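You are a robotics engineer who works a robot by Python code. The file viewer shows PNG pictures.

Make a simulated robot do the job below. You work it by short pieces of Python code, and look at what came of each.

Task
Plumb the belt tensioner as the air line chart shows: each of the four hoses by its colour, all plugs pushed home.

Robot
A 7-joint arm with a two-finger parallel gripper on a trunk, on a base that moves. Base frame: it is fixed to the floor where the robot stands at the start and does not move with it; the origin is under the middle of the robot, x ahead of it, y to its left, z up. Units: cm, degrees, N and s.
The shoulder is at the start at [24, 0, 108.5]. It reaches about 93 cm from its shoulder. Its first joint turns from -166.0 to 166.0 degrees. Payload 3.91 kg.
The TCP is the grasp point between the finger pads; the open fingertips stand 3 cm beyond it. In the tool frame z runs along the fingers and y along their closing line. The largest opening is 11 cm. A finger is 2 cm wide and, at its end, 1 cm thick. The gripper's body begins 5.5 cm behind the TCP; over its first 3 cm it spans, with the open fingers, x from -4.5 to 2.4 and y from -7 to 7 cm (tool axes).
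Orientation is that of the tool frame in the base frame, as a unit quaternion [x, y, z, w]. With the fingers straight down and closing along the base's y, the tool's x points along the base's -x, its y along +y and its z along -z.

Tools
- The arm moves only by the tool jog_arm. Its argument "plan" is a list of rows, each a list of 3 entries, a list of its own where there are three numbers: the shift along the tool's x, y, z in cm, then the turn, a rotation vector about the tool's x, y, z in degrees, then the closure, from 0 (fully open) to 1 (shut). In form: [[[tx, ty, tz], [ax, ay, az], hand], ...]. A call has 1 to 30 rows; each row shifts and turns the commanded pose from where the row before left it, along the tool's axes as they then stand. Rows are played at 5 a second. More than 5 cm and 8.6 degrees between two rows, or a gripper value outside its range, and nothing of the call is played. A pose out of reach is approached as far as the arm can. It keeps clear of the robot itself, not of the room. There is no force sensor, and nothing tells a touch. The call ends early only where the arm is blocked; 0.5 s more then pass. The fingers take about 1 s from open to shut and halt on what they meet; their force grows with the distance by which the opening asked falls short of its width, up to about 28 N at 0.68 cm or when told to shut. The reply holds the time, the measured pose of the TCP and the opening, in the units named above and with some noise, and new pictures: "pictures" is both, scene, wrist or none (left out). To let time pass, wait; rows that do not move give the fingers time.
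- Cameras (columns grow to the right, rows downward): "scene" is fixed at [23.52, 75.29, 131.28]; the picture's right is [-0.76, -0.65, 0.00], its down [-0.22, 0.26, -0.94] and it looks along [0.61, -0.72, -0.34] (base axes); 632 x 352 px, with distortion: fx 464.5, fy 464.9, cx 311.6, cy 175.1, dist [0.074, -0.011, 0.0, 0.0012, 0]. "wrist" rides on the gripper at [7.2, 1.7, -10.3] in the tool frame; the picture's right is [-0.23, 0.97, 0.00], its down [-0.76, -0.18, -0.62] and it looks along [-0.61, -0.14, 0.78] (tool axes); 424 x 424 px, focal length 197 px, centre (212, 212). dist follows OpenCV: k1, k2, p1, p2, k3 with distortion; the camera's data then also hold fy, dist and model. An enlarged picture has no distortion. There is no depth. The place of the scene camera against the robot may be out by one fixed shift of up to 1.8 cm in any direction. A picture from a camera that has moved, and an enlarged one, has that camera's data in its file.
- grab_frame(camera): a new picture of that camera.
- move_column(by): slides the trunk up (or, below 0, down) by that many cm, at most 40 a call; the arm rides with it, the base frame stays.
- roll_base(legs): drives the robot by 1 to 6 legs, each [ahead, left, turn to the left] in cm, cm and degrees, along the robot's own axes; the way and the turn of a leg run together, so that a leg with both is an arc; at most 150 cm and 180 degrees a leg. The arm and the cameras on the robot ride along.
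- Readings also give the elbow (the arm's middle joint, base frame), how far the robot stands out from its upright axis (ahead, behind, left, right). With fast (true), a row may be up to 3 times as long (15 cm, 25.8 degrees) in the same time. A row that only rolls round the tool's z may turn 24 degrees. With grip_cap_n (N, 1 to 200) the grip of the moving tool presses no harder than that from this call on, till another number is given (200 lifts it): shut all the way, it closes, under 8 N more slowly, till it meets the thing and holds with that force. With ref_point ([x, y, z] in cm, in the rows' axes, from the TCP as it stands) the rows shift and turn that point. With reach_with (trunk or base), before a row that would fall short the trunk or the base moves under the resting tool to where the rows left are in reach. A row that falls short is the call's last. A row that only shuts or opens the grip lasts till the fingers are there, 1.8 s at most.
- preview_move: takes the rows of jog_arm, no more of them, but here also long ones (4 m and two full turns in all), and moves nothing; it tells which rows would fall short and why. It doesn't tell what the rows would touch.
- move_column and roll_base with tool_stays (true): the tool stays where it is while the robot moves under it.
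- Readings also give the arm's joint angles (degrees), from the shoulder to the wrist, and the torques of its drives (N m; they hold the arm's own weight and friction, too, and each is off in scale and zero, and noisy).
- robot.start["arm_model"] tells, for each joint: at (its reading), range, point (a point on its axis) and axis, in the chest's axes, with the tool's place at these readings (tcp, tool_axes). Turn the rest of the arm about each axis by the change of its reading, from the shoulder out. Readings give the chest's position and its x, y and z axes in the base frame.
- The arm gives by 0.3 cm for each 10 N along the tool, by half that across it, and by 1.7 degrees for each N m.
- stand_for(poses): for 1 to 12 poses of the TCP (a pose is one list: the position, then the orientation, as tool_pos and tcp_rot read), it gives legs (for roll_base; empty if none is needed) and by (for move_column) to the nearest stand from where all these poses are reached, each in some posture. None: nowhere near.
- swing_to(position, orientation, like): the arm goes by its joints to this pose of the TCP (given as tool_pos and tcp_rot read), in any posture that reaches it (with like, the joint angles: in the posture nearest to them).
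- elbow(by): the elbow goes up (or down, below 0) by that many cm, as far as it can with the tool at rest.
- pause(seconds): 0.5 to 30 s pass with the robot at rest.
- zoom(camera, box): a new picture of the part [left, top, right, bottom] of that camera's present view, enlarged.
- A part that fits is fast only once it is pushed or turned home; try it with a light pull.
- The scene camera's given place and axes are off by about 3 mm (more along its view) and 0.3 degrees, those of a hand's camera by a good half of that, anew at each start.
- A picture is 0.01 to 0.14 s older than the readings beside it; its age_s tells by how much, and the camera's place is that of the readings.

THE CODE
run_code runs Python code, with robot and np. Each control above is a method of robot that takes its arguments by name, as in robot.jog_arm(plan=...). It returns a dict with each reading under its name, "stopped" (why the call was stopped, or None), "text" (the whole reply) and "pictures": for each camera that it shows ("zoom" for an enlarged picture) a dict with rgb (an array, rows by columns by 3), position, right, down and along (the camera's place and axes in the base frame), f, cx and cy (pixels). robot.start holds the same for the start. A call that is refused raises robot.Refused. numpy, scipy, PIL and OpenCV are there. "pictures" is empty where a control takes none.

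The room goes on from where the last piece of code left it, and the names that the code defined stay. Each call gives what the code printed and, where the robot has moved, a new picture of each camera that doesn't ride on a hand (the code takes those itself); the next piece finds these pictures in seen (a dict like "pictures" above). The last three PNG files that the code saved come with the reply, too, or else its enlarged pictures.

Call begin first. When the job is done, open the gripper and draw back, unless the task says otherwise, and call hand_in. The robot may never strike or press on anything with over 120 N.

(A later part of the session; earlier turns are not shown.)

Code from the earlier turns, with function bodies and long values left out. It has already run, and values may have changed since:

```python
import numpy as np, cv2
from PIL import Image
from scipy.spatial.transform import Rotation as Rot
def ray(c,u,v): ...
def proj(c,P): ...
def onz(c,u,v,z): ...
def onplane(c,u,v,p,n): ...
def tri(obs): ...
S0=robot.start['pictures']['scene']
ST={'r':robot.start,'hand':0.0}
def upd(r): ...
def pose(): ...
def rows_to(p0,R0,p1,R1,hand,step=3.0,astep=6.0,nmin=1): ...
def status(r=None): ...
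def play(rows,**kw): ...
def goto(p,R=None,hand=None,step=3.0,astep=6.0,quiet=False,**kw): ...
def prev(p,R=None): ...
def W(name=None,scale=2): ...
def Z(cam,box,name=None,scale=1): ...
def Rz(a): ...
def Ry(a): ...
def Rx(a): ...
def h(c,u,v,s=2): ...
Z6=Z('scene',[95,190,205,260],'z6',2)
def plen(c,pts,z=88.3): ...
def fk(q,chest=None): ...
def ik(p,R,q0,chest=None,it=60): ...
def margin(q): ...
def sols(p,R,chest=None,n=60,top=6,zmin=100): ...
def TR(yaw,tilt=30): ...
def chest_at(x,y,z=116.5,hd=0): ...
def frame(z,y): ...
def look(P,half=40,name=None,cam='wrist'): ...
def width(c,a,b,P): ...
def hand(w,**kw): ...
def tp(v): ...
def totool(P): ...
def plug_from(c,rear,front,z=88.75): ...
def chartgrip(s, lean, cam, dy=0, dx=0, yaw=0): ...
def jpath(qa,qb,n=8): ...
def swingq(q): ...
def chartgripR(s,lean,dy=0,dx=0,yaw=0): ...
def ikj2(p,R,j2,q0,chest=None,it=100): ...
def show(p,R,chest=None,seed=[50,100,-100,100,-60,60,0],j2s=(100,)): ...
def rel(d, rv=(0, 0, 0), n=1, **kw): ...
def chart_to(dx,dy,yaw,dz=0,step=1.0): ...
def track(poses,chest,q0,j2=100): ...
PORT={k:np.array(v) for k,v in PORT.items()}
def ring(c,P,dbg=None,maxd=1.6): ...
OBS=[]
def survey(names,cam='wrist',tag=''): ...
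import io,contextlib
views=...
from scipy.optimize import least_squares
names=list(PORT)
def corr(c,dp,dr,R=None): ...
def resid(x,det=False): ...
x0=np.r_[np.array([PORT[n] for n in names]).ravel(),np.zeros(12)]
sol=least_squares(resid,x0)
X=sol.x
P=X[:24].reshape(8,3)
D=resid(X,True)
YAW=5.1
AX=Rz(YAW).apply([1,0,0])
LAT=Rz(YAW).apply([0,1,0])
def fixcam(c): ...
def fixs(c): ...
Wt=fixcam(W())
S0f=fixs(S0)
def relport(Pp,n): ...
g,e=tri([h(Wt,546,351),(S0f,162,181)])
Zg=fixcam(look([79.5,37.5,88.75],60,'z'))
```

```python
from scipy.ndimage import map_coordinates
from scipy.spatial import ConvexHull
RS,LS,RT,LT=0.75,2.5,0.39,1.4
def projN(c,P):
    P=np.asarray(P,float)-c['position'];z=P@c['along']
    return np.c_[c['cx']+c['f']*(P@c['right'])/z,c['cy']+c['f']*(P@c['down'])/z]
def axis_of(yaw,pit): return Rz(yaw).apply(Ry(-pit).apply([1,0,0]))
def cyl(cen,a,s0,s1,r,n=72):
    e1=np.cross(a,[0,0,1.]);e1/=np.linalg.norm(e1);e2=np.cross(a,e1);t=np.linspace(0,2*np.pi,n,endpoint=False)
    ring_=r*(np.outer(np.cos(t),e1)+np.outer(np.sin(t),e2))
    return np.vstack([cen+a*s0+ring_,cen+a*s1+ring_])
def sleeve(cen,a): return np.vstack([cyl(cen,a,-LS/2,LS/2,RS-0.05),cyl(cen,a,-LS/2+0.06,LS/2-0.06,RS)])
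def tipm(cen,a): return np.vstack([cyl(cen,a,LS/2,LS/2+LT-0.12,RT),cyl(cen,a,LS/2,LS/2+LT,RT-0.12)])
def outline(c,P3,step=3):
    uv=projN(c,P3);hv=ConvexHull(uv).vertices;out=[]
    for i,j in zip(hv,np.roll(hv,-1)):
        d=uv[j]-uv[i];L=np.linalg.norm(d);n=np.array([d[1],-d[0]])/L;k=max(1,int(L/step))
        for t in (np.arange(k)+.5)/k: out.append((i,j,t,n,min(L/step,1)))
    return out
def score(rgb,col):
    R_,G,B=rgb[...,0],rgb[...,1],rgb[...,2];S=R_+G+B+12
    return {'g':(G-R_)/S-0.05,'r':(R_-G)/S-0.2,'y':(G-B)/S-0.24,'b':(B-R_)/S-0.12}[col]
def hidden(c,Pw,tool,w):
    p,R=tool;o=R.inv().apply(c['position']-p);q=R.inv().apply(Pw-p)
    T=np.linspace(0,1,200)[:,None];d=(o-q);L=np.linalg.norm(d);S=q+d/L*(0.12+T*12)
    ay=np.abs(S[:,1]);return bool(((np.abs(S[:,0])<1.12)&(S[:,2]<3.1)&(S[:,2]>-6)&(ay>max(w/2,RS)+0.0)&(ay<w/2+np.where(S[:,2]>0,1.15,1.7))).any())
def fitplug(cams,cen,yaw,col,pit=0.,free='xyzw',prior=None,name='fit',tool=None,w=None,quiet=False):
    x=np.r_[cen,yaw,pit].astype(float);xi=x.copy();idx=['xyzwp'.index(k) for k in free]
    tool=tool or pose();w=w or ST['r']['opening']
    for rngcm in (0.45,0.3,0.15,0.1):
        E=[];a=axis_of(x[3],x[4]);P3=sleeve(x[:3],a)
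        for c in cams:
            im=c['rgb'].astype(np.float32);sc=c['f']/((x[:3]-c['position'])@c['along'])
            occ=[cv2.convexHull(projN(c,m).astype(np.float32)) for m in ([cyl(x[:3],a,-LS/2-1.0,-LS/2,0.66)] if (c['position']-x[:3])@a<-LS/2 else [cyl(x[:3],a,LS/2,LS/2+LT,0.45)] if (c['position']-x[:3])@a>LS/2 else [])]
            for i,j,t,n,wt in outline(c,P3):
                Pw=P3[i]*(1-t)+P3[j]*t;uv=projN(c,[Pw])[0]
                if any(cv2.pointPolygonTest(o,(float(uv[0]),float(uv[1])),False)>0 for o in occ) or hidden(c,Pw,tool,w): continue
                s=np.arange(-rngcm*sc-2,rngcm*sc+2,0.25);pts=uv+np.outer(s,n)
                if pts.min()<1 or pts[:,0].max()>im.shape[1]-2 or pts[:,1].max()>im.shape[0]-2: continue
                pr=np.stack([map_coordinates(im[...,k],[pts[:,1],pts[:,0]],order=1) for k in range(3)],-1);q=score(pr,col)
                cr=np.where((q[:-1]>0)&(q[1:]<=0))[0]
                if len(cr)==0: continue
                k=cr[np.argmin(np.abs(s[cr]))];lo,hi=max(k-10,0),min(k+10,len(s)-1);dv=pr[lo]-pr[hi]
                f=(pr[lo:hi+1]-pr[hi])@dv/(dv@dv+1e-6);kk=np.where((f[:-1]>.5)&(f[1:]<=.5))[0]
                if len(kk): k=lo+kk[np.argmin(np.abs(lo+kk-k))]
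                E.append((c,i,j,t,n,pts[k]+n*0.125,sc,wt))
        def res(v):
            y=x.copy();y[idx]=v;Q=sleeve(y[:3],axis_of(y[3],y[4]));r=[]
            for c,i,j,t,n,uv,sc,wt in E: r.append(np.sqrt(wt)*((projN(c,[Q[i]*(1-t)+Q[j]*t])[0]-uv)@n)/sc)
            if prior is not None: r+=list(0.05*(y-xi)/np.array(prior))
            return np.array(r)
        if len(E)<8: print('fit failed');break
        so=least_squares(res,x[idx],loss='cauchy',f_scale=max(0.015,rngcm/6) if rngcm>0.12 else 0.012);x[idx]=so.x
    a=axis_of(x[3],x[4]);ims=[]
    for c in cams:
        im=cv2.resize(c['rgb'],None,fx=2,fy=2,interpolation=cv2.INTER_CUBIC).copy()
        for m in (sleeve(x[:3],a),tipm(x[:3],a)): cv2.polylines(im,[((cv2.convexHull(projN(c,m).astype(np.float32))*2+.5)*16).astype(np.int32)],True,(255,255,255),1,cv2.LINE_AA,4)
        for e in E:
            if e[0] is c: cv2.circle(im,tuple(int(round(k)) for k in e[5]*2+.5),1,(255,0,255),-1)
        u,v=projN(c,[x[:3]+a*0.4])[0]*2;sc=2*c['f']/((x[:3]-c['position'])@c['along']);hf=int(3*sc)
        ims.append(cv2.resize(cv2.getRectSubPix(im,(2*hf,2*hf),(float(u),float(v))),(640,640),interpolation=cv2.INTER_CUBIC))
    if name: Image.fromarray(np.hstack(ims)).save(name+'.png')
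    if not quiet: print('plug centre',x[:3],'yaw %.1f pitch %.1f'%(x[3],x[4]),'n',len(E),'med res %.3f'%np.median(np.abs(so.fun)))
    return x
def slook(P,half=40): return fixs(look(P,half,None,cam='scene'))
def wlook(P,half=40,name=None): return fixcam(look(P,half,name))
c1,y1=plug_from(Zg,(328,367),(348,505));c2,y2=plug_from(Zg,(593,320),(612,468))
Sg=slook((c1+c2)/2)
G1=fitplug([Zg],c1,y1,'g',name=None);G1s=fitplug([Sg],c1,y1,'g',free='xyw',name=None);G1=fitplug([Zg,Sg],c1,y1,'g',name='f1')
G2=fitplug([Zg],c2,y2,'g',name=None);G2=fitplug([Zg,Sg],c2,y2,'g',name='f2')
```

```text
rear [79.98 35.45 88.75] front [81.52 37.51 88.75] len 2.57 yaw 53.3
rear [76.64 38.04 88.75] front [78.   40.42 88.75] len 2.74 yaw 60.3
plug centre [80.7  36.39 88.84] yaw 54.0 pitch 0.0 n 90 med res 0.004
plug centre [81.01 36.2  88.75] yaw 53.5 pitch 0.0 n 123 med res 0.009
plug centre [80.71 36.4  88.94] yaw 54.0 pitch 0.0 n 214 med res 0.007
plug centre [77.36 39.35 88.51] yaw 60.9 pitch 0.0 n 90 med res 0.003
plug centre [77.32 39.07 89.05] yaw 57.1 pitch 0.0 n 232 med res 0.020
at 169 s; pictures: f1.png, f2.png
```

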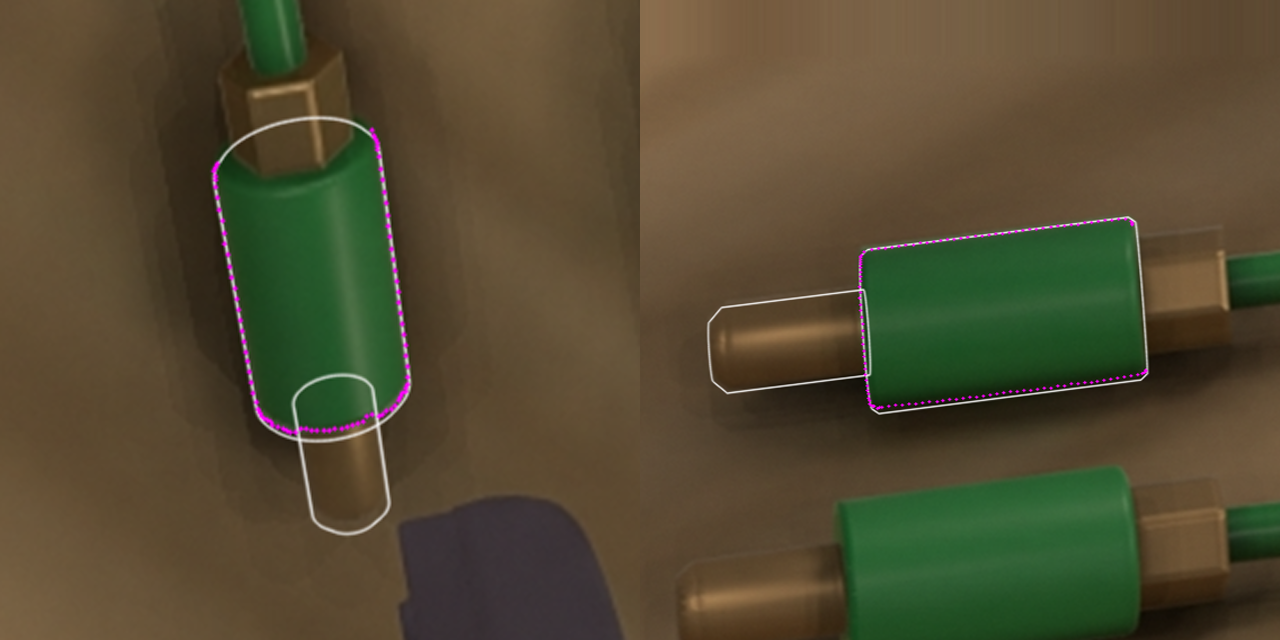

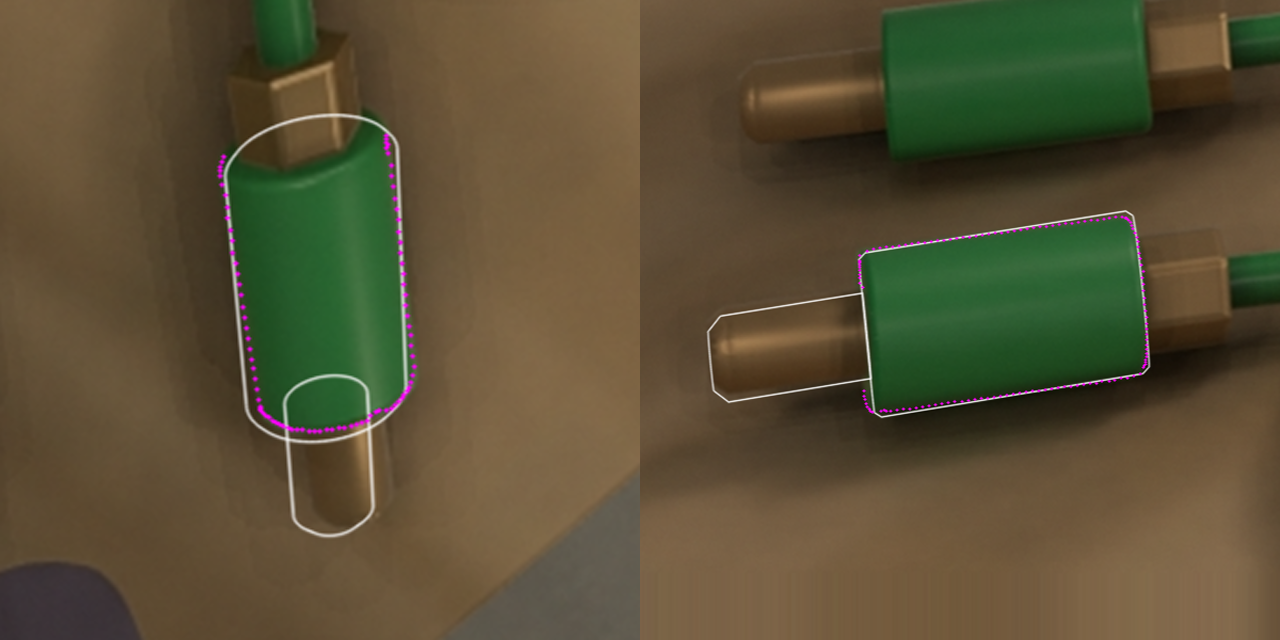

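```python
def settle(p,R,tol=0.07,n=3,quiet=False):
    for i in range(n):
        pp,RR=pose();e=np.array(p)-pp;ea=np.degrees((R*RR.inv()).as_rotvec())
        if np.linalg.norm(e)<tol and np.linalg.norm(ea)<0.7: break
        r=rel(e*0.8,ea*0.7 if np.linalg.norm(ea)>0.4 else (0,0,0))
        if r['stopped']: break
    if not quiet: status()
def grasp_pose(x,tilt,ztab,gap=0.0,back=0.1):
    R=TR(x[3],tilt);F=np.array(x[:3])-back*axis_of(x[3],0);F[2]=ztab+np.sin(np.radians(tilt))+gap
    return F-3*R.apply([0,0,1]),R
TILT=15
pg,Rg=grasp_pose(G1,TILT,88.1)
goto(pg+[0,0,3],Rg,step=2);settle(pg+[0,0,3],Rg)
cw=wlook(G1[:3],40);G1=fitplug([cw],G1[:3],G1[3],'g',name='f1')
pg,Rg=grasp_pose(G1,TILT,88.1)
goto(pg+[0,0,0.4],Rg,step=1);settle(pg+[0,0,0.3],Rg)
cw=wlook(G1[:3],40);G1=fitplug([cw],G1[:3],G1[3],'g',name='f2');print('in tool',totool(G1[:3]))
cs=fixs(look(G1[:3],40,'s1',cam='scene'))
for v in [(1,2.47,3),(-1,2.47,3),(1,1.47,3),(-1,1.47,3)]: print(v,proj(cs,tp(v))*2+.5,tp(v))
```

```text
t 170.5 pos [80.34, 35.65, 94.19] q [-0.449, 0.884, 0.057, 0.115] open 2.95 J [17.8, 92.4, -95.7, 108.7, 81.0, -72.3, 39.4] elb [74.3, -4.34, 117.71] stopped None
t 170.8 pos [80.18, 35.72, 94.22] q [-0.449, 0.884, 0.057, 0.115] open 2.95 J [17.8, 92.5, -95.6, 108.8, 81.0, -72.3, 39.6] elb [74.63, -4.22, 117.72] stopped None
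plug centre [80.74 36.28 88.8 ] yaw 54.2 pitch 0.0 n 128 med res 0.002
t 171.8 pos [80.31, 35.52, 91.45] q [-0.453, 0.882, 0.058, 0.115] open 2.95 J [17.8, 90.1, -97.9, 108.5, 78.2, -70.8, 39.2] elb [74.41, -4.28, 116.08] stopped None
t 173.2 pos [80.37, 35.65, 91.5] q [-0.453, 0.882, 0.058, 0.115] open 2.95 J [17.7, 90.5, -98.4, 108.3, 78.4, -70.3, 39.2] elb [74.38, -4.35, 116.62] stopped None
plug centre [80.69 36.26 88.95] yaw 54.3 pitch 0.0 n 126 med res 0.004
in tool [-0.01  0.1   2.64]
(1, 2.47, 3) [656.93 527.45] [78.25 36.92 88.34]
(-1, 2.47, 3) [459.4  510.79] [79.38 38.5  88.85]
(1, 1.47, 3) [653.88 474.09] [79.06 36.34 88.34]
(-1, 1.47, 3) [458.72 457.2 ] [80.19 37.91 88.85]
at 173 s; pictures: scene, f1.png, f2.png, s1.png
```

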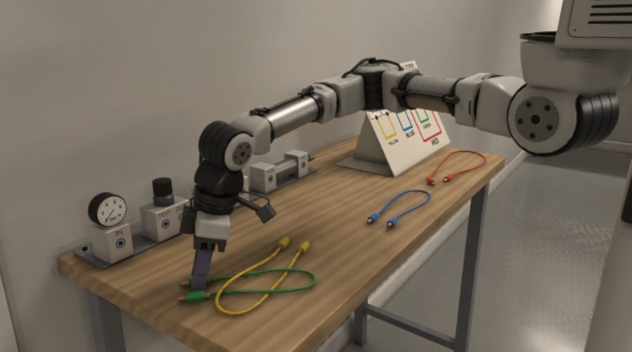

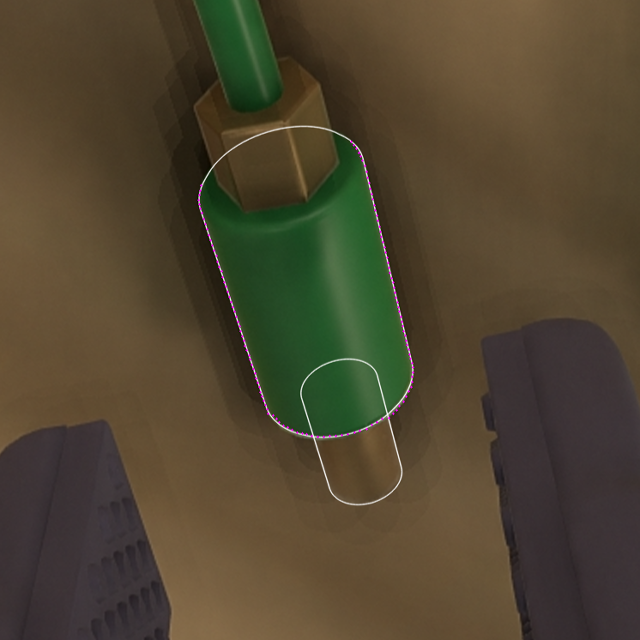

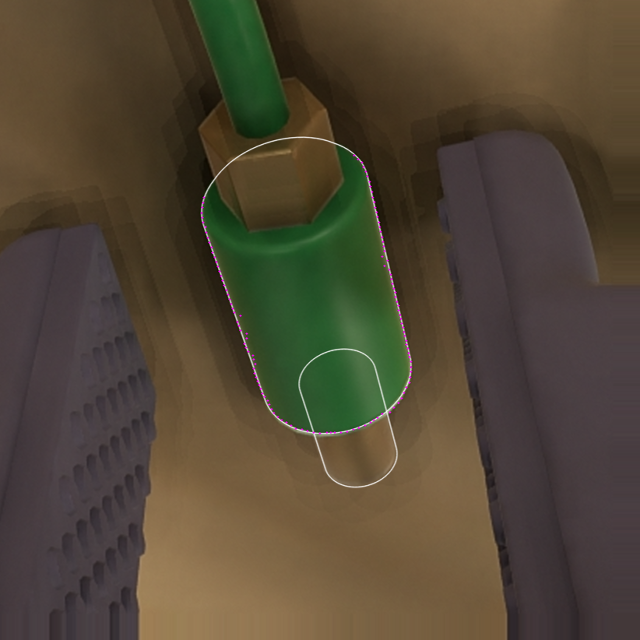

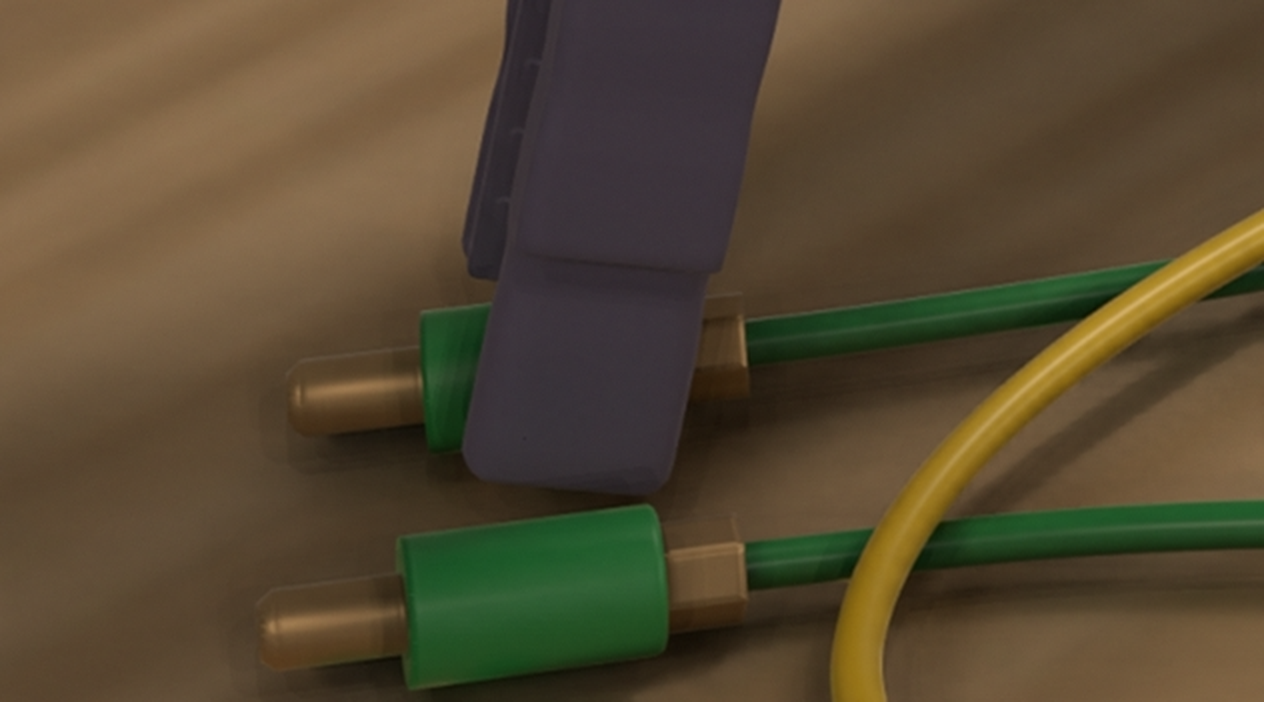

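```python
status(rel([0,0,-0.27]))
status(hand(0))
def inhand(col,guess=None,name='f1',usescene=False,quiet=False):
    p,R=pose();g=guess if guess is not None else ST['ih']
    a=R.apply(g[1]);cen=p+R.apply(g[0]);yaw=np.degrees(np.arctan2(a[1],a[0]));pit=np.degrees(np.arcsin(a[2]))
    cams=[fixcam(Z('wrist',[172,140,252,220]))]
    if usescene: cams.append(slook(cen))
    x=fitplug(cams,cen,yaw,col,pit,free='xyzwp',prior=[.3,.3,.3,3,3],name=name,quiet=True)
    ih=(totool(x[:3]),R.inv().apply(axis_of(x[3],x[4])))
    if not quiet: print('in hand centre',ih[0],'tilt %.1f yaw %.1f'%(np.degrees(np.arctan2(ih[1][2],-ih[1][0])),np.degrees(np.arcsin(ih[1][1]))),'tip',ih[0]+ih[1]*(LS/2+LT),'world yaw %.1f pitch %.1f'%(x[3],x[4]))
    return ih
def nominal(t): return (np.array([0.05,0,2.42]),np.array([-np.cos(np.radians(t)),0,np.sin(np.radians(t))]))
ih=inhand('g',nominal(TILT),'f1')
status(rel([0,0,1.0],n=2))
ih=inhand('g',ih,'f2');ST['ih']=ih
cs=fixs(look(tp(ih[0]),40,'s1',cam='scene'))
for v in [(1,1.7,3),(-1,1.7,3),(1,.7,3),(-1,.7,3),tuple(ih[0]+ih[1]*2.65),tuple(ih[0]+ih[1]*1.25)]: print(np.array(v),proj(cs,tp(v))*2+.5)
```

```text
t 173.8 pos [80.21, 35.72, 91.27] q [-0.453, 0.882, 0.058, 0.115] open 2.95 J [17.6, 90.2, -98.6, 108.2, 78.1, -70.1, 39.3] elb [74.29, -4.08, 116.34] stopped None
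t 174.5 pos [80.24, 35.69, 91.26] q [-0.453, 0.882, 0.063, 0.114] open 1.37 J [17.9, 90.0, -98.4, 108.2, 78.3, -69.9, 39.0] elb [74.48, -4.45, 116.52] stopped None
in hand centre [-0.11 -0.57  2.48] tilt 9.7 yaw -9.6 tip [-2.69 -1.01  2.92] world yaw 44.7 pitch 5.1
t 175.2 pos [80.28, 35.6, 92.31] q [-0.453, 0.882, 0.063, 0.115] open 1.37 J [18.0, 90.6, -97.3, 108.4, 79.2, -70.8, 38.9] elb [74.47, -4.43, 116.78] stopped None
in hand centre [-0.57 -0.22  2.78] tilt 9.8 yaw -10.0 tip [-3.14 -0.68  3.23] world yaw 44.4 pitch 5.1
[1.  1.7 3. ] [702.79 497.28]
[-1.   1.7  3. ] [506.77 478.97]
[1.  0.7 3. ] [699.72 446.31]
[-1.   0.7  3. ] [506.05 427.81]
[-3.14 -0.68  3.23] [293.54 357.61]
[-1.79 -0.44  2.99] [429.44 362.82]
at 175 s; pictures: scene, f1.png, f2.png, s1.png
```

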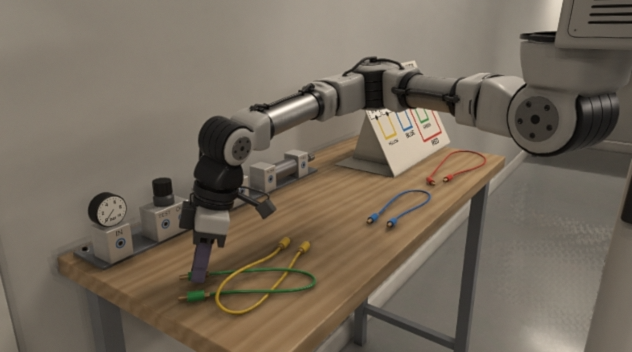

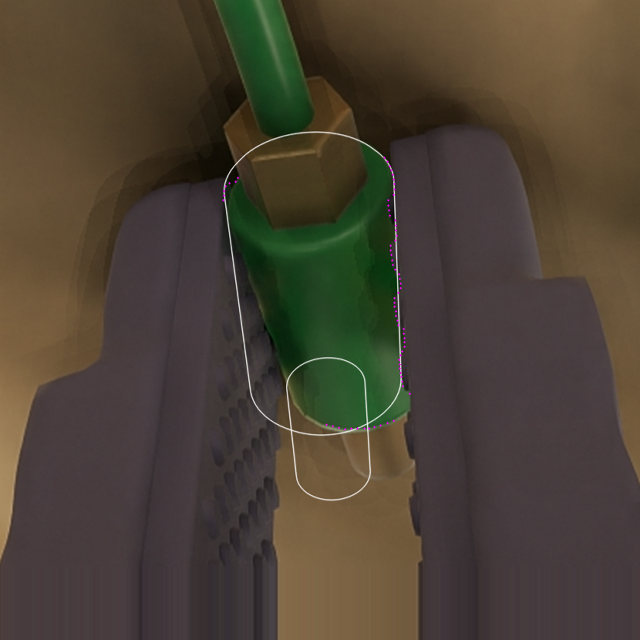

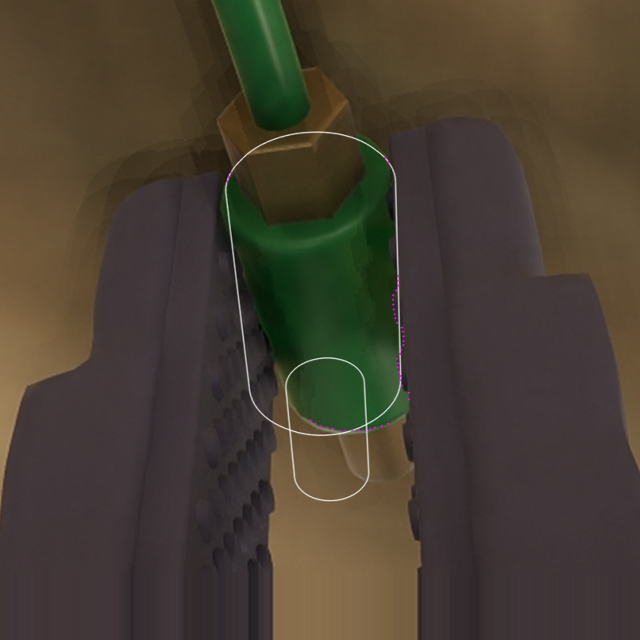

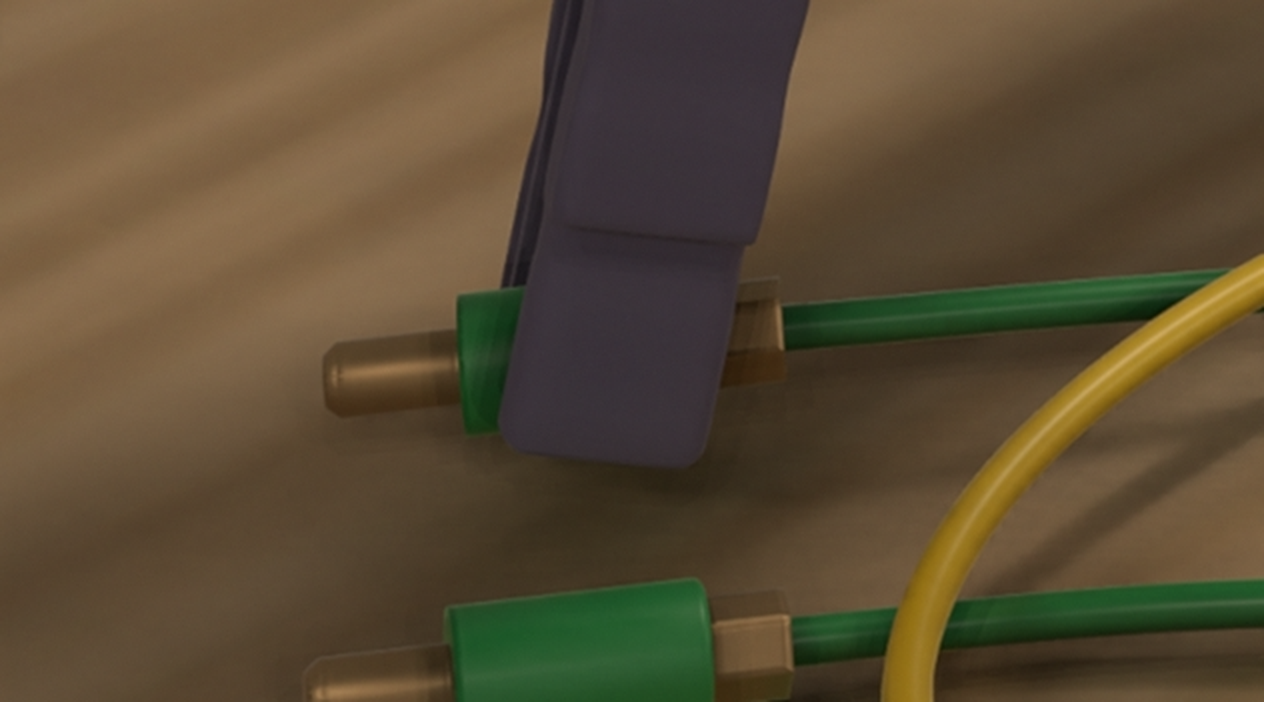

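```python
p,R=pose()
def side(cs,uv,y=0): 
    p,R=pose(); return totool(onplane(*h(cs,*uv),tp([0,y,0]),R.apply([0,1,0])))
a,b,c_=side(cs,(323,380)),side(cs,(461,365)),side(cs,(783,328));d=(a-c_)/np.linalg.norm(a-c_)
print(a,b,c_,'tilt',np.degrees(np.arctan2(d[2],-d[0])))
print('finger',side(cs,(497,457),1.3),side(cs,(703,470),1.3))
ih=(b-d*1.25,d);ST['ih']=ih;print(ih)
def overlay(c,ih,port=None,name='o',hfcm=3.2,extra=()):
    p,R=pose();cen=p+R.apply(ih[0]);a=R.apply(ih[1])
    im=cv2.resize(c['rgb'],None,fx=3,fy=3,interpolation=cv2.INTER_CUBIC).copy()
    def poly(uv,colr,closed=True): cv2.polylines(im,[((np.array(uv)*3+1)*16).astype(np.int32)],closed,colr,1,cv2.LINE_AA,4)
    for m in (sleeve(cen,a),tipm(cen,a)): poly(cv2.convexHull(projN(c,m).astype(np.float32)),(255,255,255))
    w=ST['r']['opening']/2+0.6
    poly(projN(c,[tp(v) for v in [(1.03,w,0),(1.03,w,3),(-1.03,w,3),(-1.03,w,0)]]),(255,255,0),False)
    if port is not None:
        poly(projN(c,cyl(port,AX,0,0,0.92)[:72]),(255,0,0))
        q=cen+a*((port-cen)@AX)/(a@AX);poly(projN(c,cyl(q,AX,0,0,0.39)[:72]),(0,255,0))
    u,v=projN(c,[cen+a*1.3])[0]*3;sc=3*c['f']/((cen-c['position'])@c['along']);hf=int(hfcm*sc)
    out=cv2.resize(cv2.getRectSubPix(im,(2*hf,2*hf),(float(u),float(v))),(700,700),interpolation=cv2.INTER_CUBIC)
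    return out
def both(port=None,name='o'):
    ih=ST['ih'];cw=fixcam(Z('wrist',[177,150,247,220]));cs=slook(tp(ih[0]+ih[1]),40)
    Image.fromarray(np.hstack([overlay(cw,ih,port),overlay(cs,ih,port)])).save(name+'.png');return cw,cs
both()
goto([86,34,92.5],TR(20,TILT),step=1.5)
look([76,32,89],75,'s1',cam='scene');
```

```text
[-2.86 -0.    3.06] [-1.51 -0.    2.73] [ 1.69 -0.    1.92] tilt 14.090154306040507
finger [-1.1  1.3  3. ] [1.   1.3  2.92]
(array([-0.3 , -0.  ,  2.42]), array([-0.97,  0.  ,  0.24]))
t 177.0 pos [85.94, 33.91, 92.58] q [-0.169, 0.977, 0.021, 0.13] open 1.36 J [15.8, 93.2, -97.5, 101.3, 77.4, -76.3, 68.9] elb [74.54, -3.07, 117.39] stopped None
at 177 s; pictures: scene, o.png, s1.png
```

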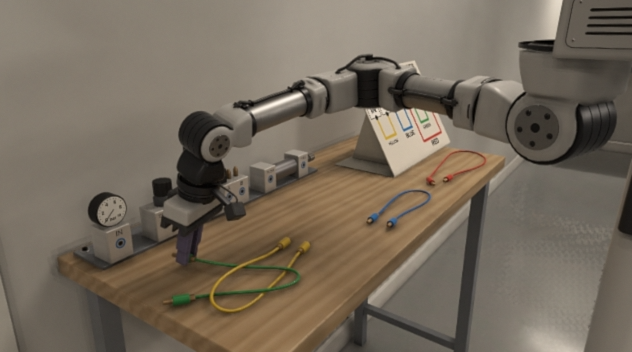

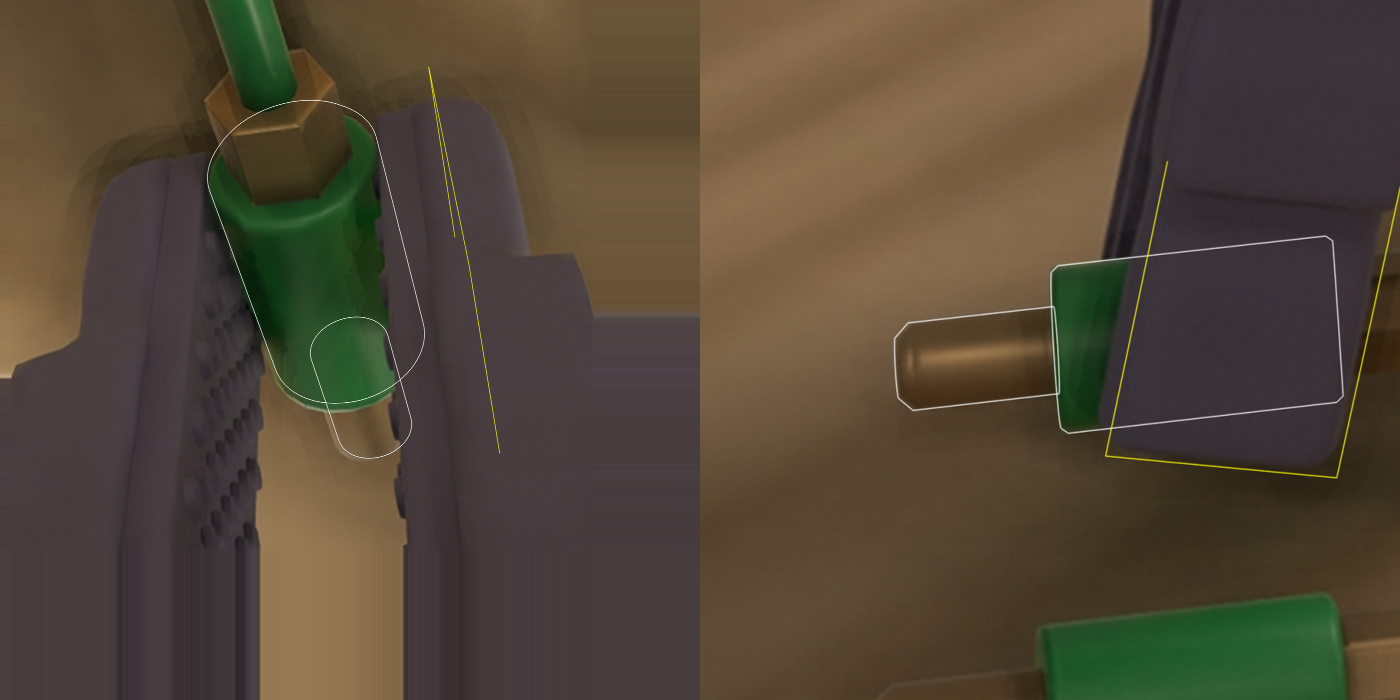

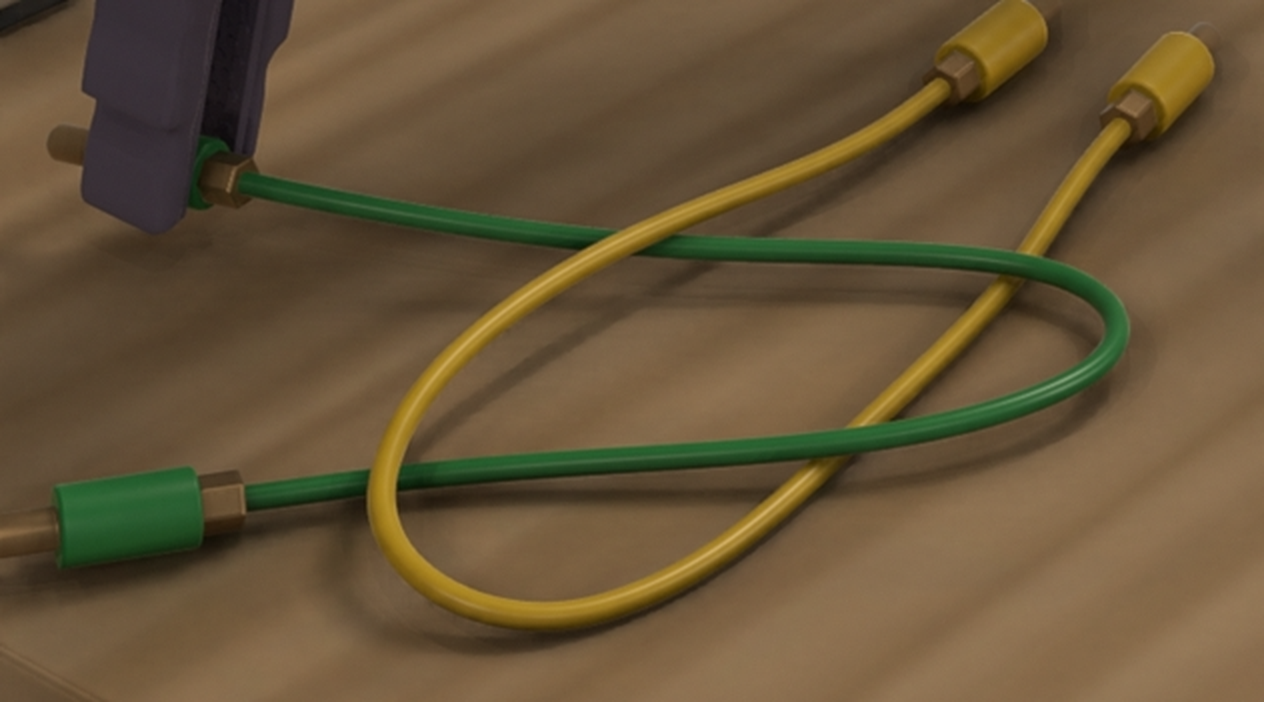

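```python
goto([90,27,92.0],TR(0,TILT),step=1.5)
look([77,30,89],90,'s0',cam='scene')
goto([92,20,92.0],TR(-10,TILT),step=1.5)
look([77,30,89],90,'s1',cam='scene');
```

```text
t 178.7 pos [90.02, 27.15, 92.01] q [-0.001, 0.991, 0.0, 0.132] open 1.36 J [22.0, 92.9, -98.9, 99.8, 76.3, -77.9, 80.7] elb [73.53, -6.96, 117.09] stopped None
t 180.7 pos [91.93, 19.98, 92.09] q [0.087, 0.988, -0.011, 0.129] open 1.36 J [29.8, 93.4, -99.3, 101.1, 76.5, -78.4, 84.2] elb [72.11, -11.38, 117.72] stopped None
at 181 s; pictures: scene, s0.png, s1.png
```

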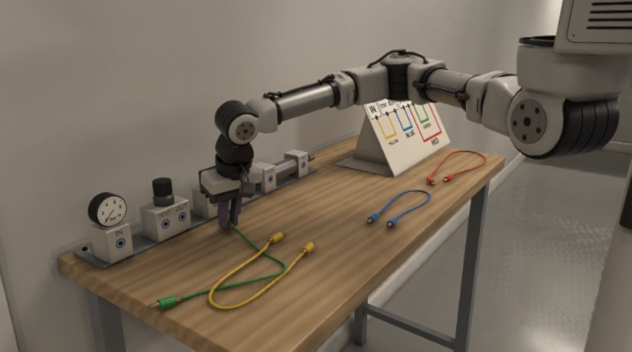

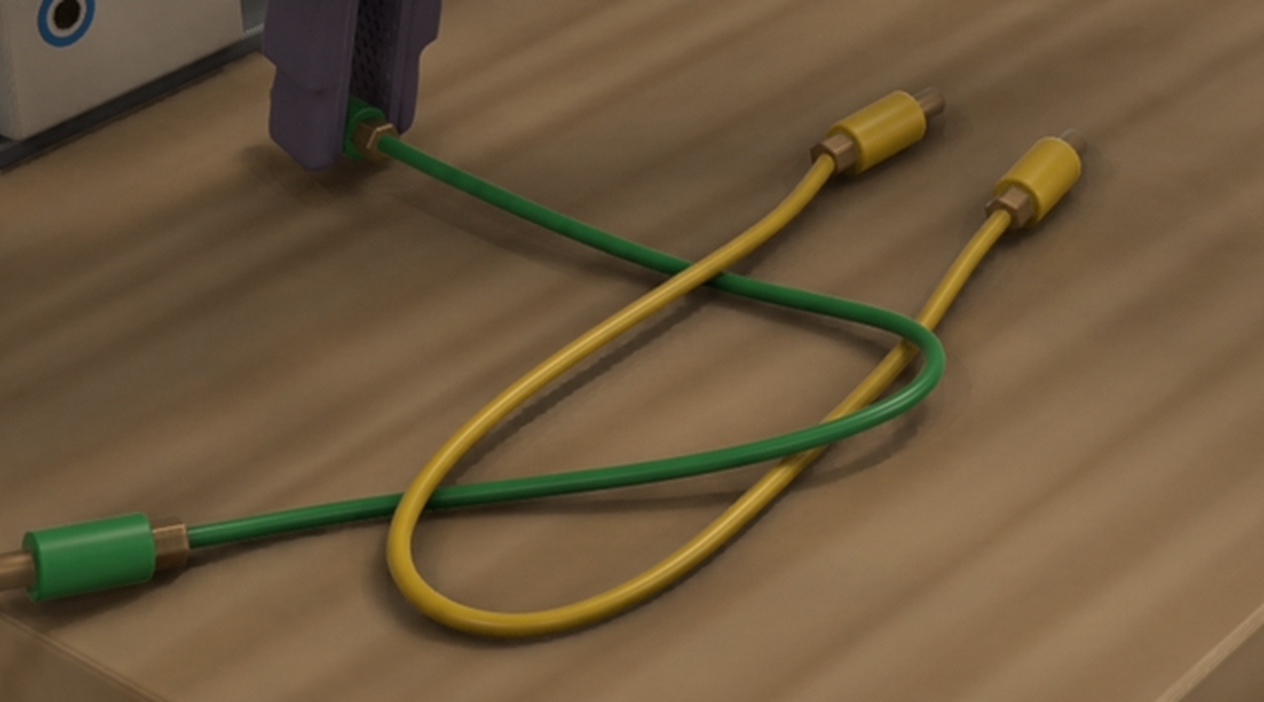

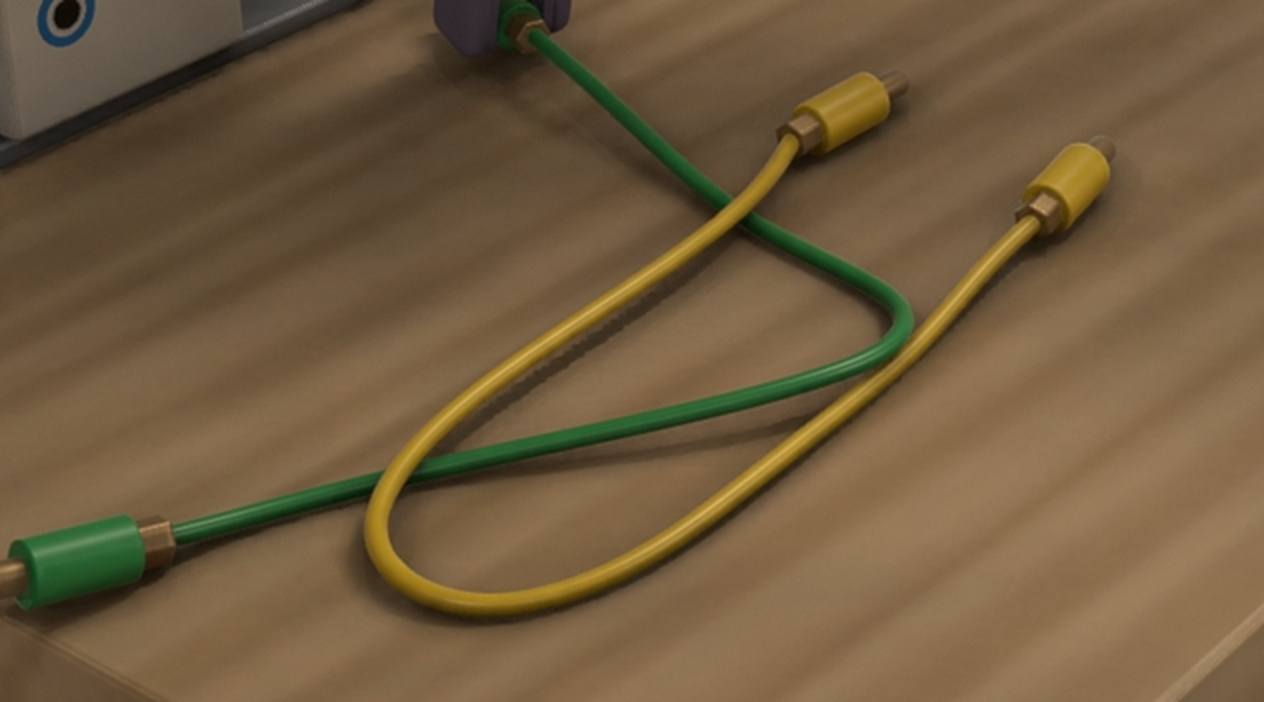

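```python
goto([93.5,12,92.0],TR(-15,TILT),step=1.5)
look([80,26,89],110,'s0',cam='scene')
goto([94.5,4,92.3],TR(-15,TILT),step=1.5)
look([80,26,89],110,'s1',cam='scene');
```

```text
t 182.5 pos [93.51, 12.06, 91.87] q [0.127, 0.983, -0.015, 0.129] open 1.36 J [39.2, 92.7, -99.2, 102.1, 75.9, -77.5, 80.7] elb [69.14, -16.78, 117.61] stopped None
t 184.4 pos [94.51, 4.05, 92.25] q [0.131, 0.982, -0.02, 0.132] open 1.36 J [48.2, 93.1, -99.6, 102.3, 76.2, -75.1, 72.8] elb [65.99, -21.46, 118.45] stopped None
at 184 s; pictures: scene, s0.png, s1.png
```

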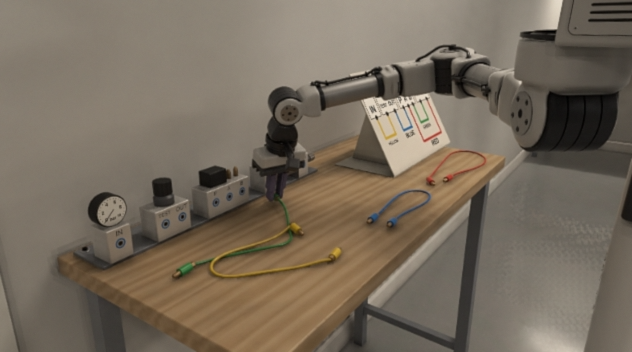

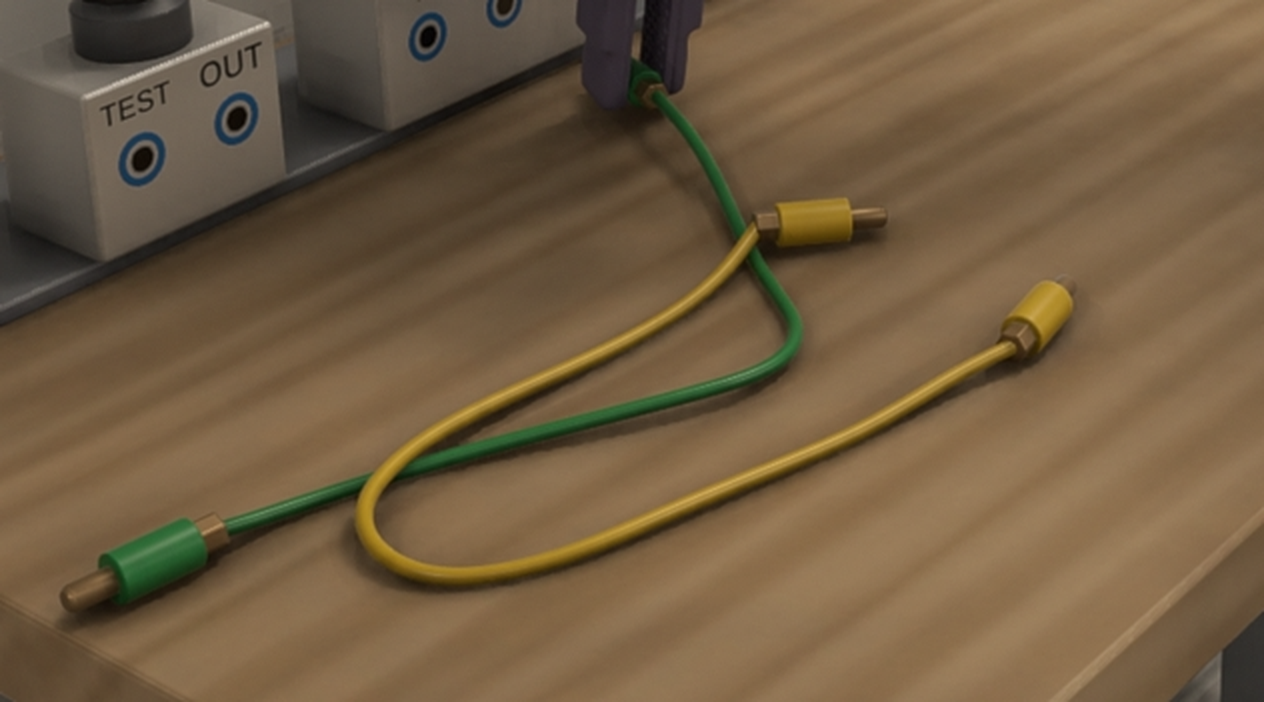

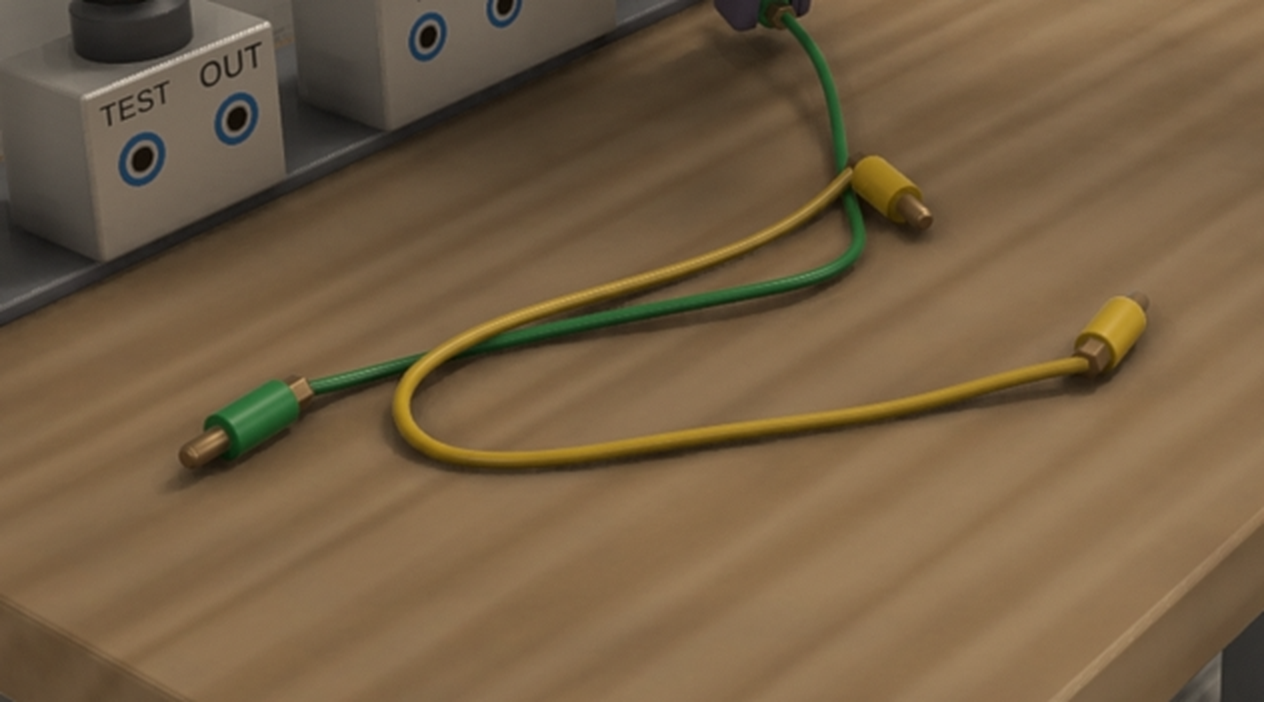

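```python
def ins_pose(port,d):
    ih=ST['ih'];t=np.degrees(np.arctan2(ih[1][2],-ih[1][0]));R=TR(YAW,t)
    return port-AX*d-R.apply(ih[0]+ih[1]*(LS/2+LT)),R
def tiperr(port):
    ih=ST['ih'];d=tp(ih[0]+ih[1]*(LS/2+LT))-port;a=pose()[1].apply(ih[1])
    print('tip rel port: along %.2f lat %.2f up %.2f | yaw %.1f pitch %.1f'%(d@AX,d@LAT,d[2],np.degrees(np.arcsin(a@LAT)),np.degrees(np.arcsin(a[2]))));return np.array([d@AX,d@LAT,d[2]])
port=PORT['PUSH']
p,R=ins_pose(port,2.5);goto(p,R,step=1.5)
p,R=ins_pose(port,1.2);goto(p,R,step=0.7);settle(p,R);tiperr(port)
cw,cs=both(port);W('w');
```

```text
t 186.2 pos [94.14, -0.78, 94.47] q [-0.045, 0.992, 0.009, 0.12] open 1.36 J [56.2, 93.9, -96.6, 102.5, 83.0, -72.2, 43.2] elb [62.29, -24.98, 118.93] stopped None
t 186.9 pos [95.58, -0.59, 94.22] q [-0.045, 0.991, 0.005, 0.122] open 1.36 J [54.4, 93.5, -96.7, 99.9, 82.6, -72.3, 42.5] elb [63.18, -23.94, 118.9] stopped None
t 188.6 pos [95.39, -0.43, 94.17] q [-0.045, 0.991, 0.005, 0.122] open 1.36 J [54.6, 93.4, -96.7, 100.3, 82.5, -72.4, 42.8] elb [63.31, -24.29, 118.7] stopped None
tip rel port: along -1.24 lat 0.07 up -0.15 | yaw 0.1 pitch -0.1
at 189 s; pictures: scene, o.png, w.png
```

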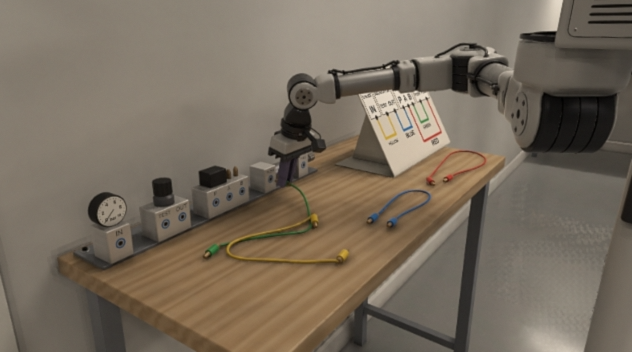

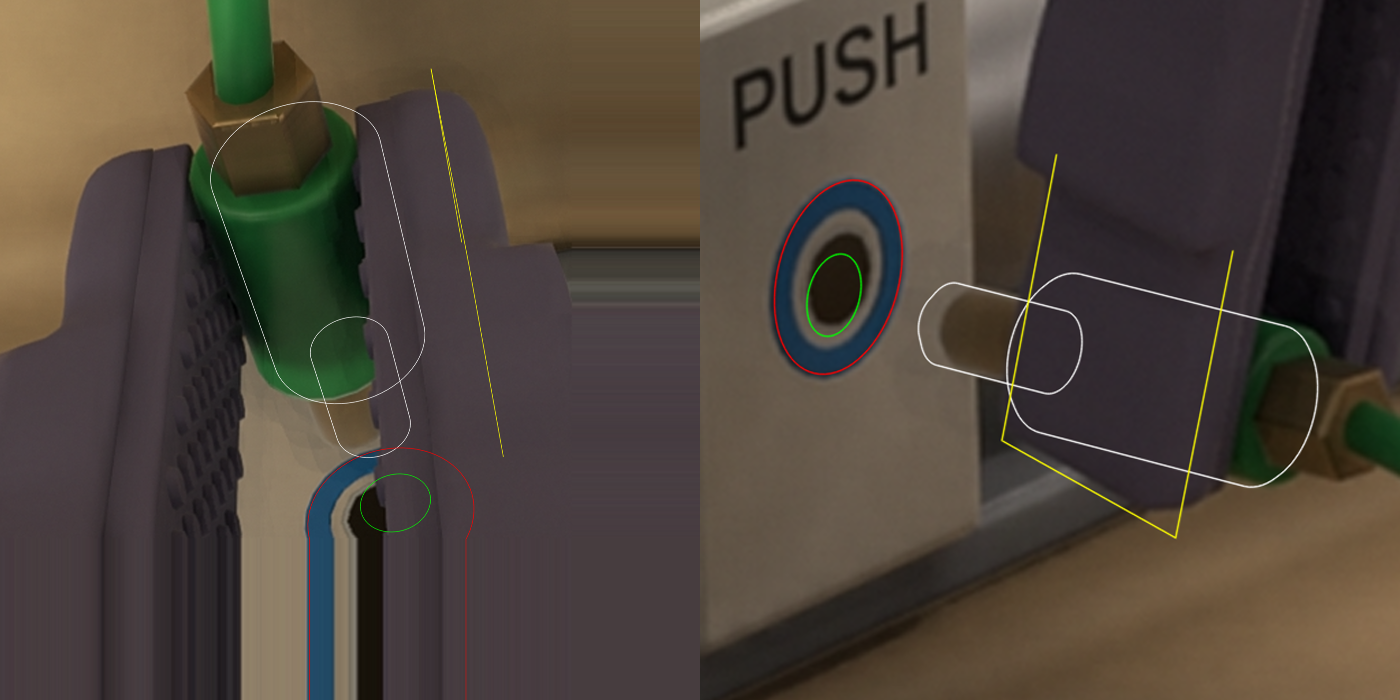

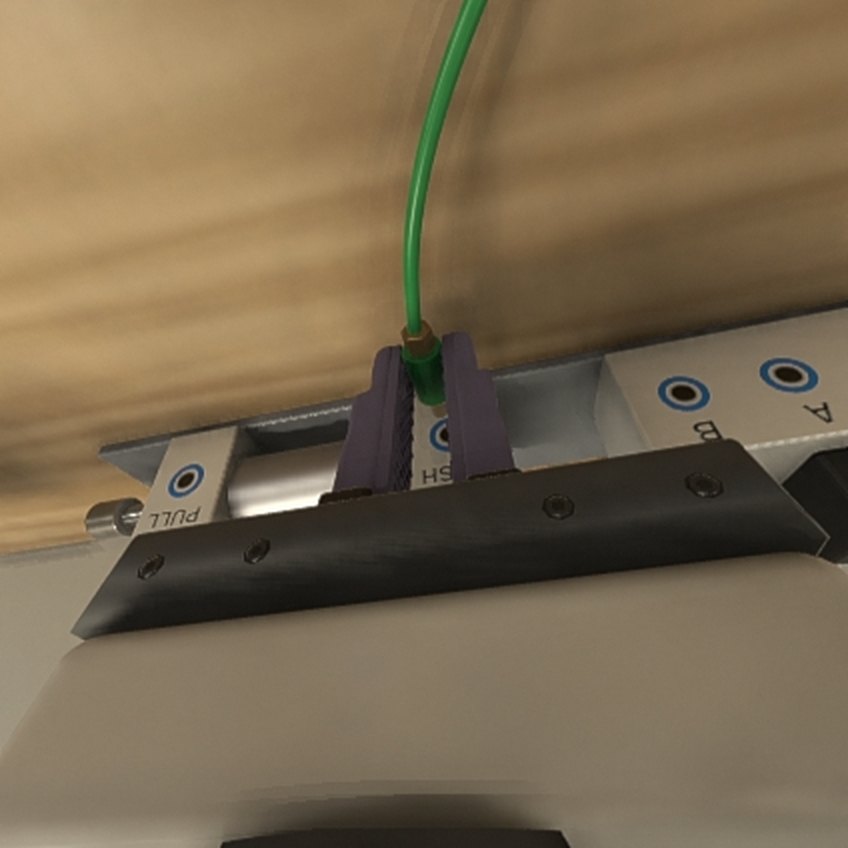

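```python
r=robot.grab_frame(camera='wrist');print(r.keys());print(r['text'])
for i in range(5):
    r=upd(robot.pause(seconds=0.5));c=W();p,R=pose()
    print(r['tool_pos'],r['tcp_rot'],r['joint angles'],R.inv().apply(c['position']-p),R.inv().apply(c['along']).round(4).tolist())
```

```text
dict_keys(['stopped', 'text', 'taken', 'pictures'])
taken
[95.4, -0.43, 94.17] [-0.045, 0.991, 0.005, 0.123] [54.6, 93.4, -96.7, 100.3, 82.4, -72.3, 42.8] [  7.2    1.61 -10.28] [-0.6059, -0.1425, 0.7827]
[95.4, -0.43, 94.17] [-0.045, 0.991, 0.005, 0.123] [54.6, 93.4, -96.7, 100.3, 82.4, -72.3, 42.8] [  7.2    1.61 -10.28] [-0.6059, -0.1426, 0.7827]
[95.4, -0.43, 94.17] [-0.045, 0.991, 0.005, 0.123] [54.6, 93.4, -96.7, 100.3, 82.4, -72.3, 42.8] [  7.2    1.61 -10.29] [-0.6059, -0.1425, 0.7827]
[95.4, -0.44, 94.17] [-0.045, 0.991, 0.005, 0.123] [54.6, 93.4, -96.7, 100.3, 82.4, -72.3, 42.8] [  7.2    1.62 -10.28] [-0.6059, -0.1426, 0.7827]
[95.4, -0.43, 94.17] [-0.045, 0.991, 0.005, 0.123] [54.6, 93.4, -96.7, 100.3, 82.4, -72.3, 42.8] [  7.2    1.61 -10.28] [-0.6059, -0.1425, 0.7827]
at 191 s; pictures: scene
```

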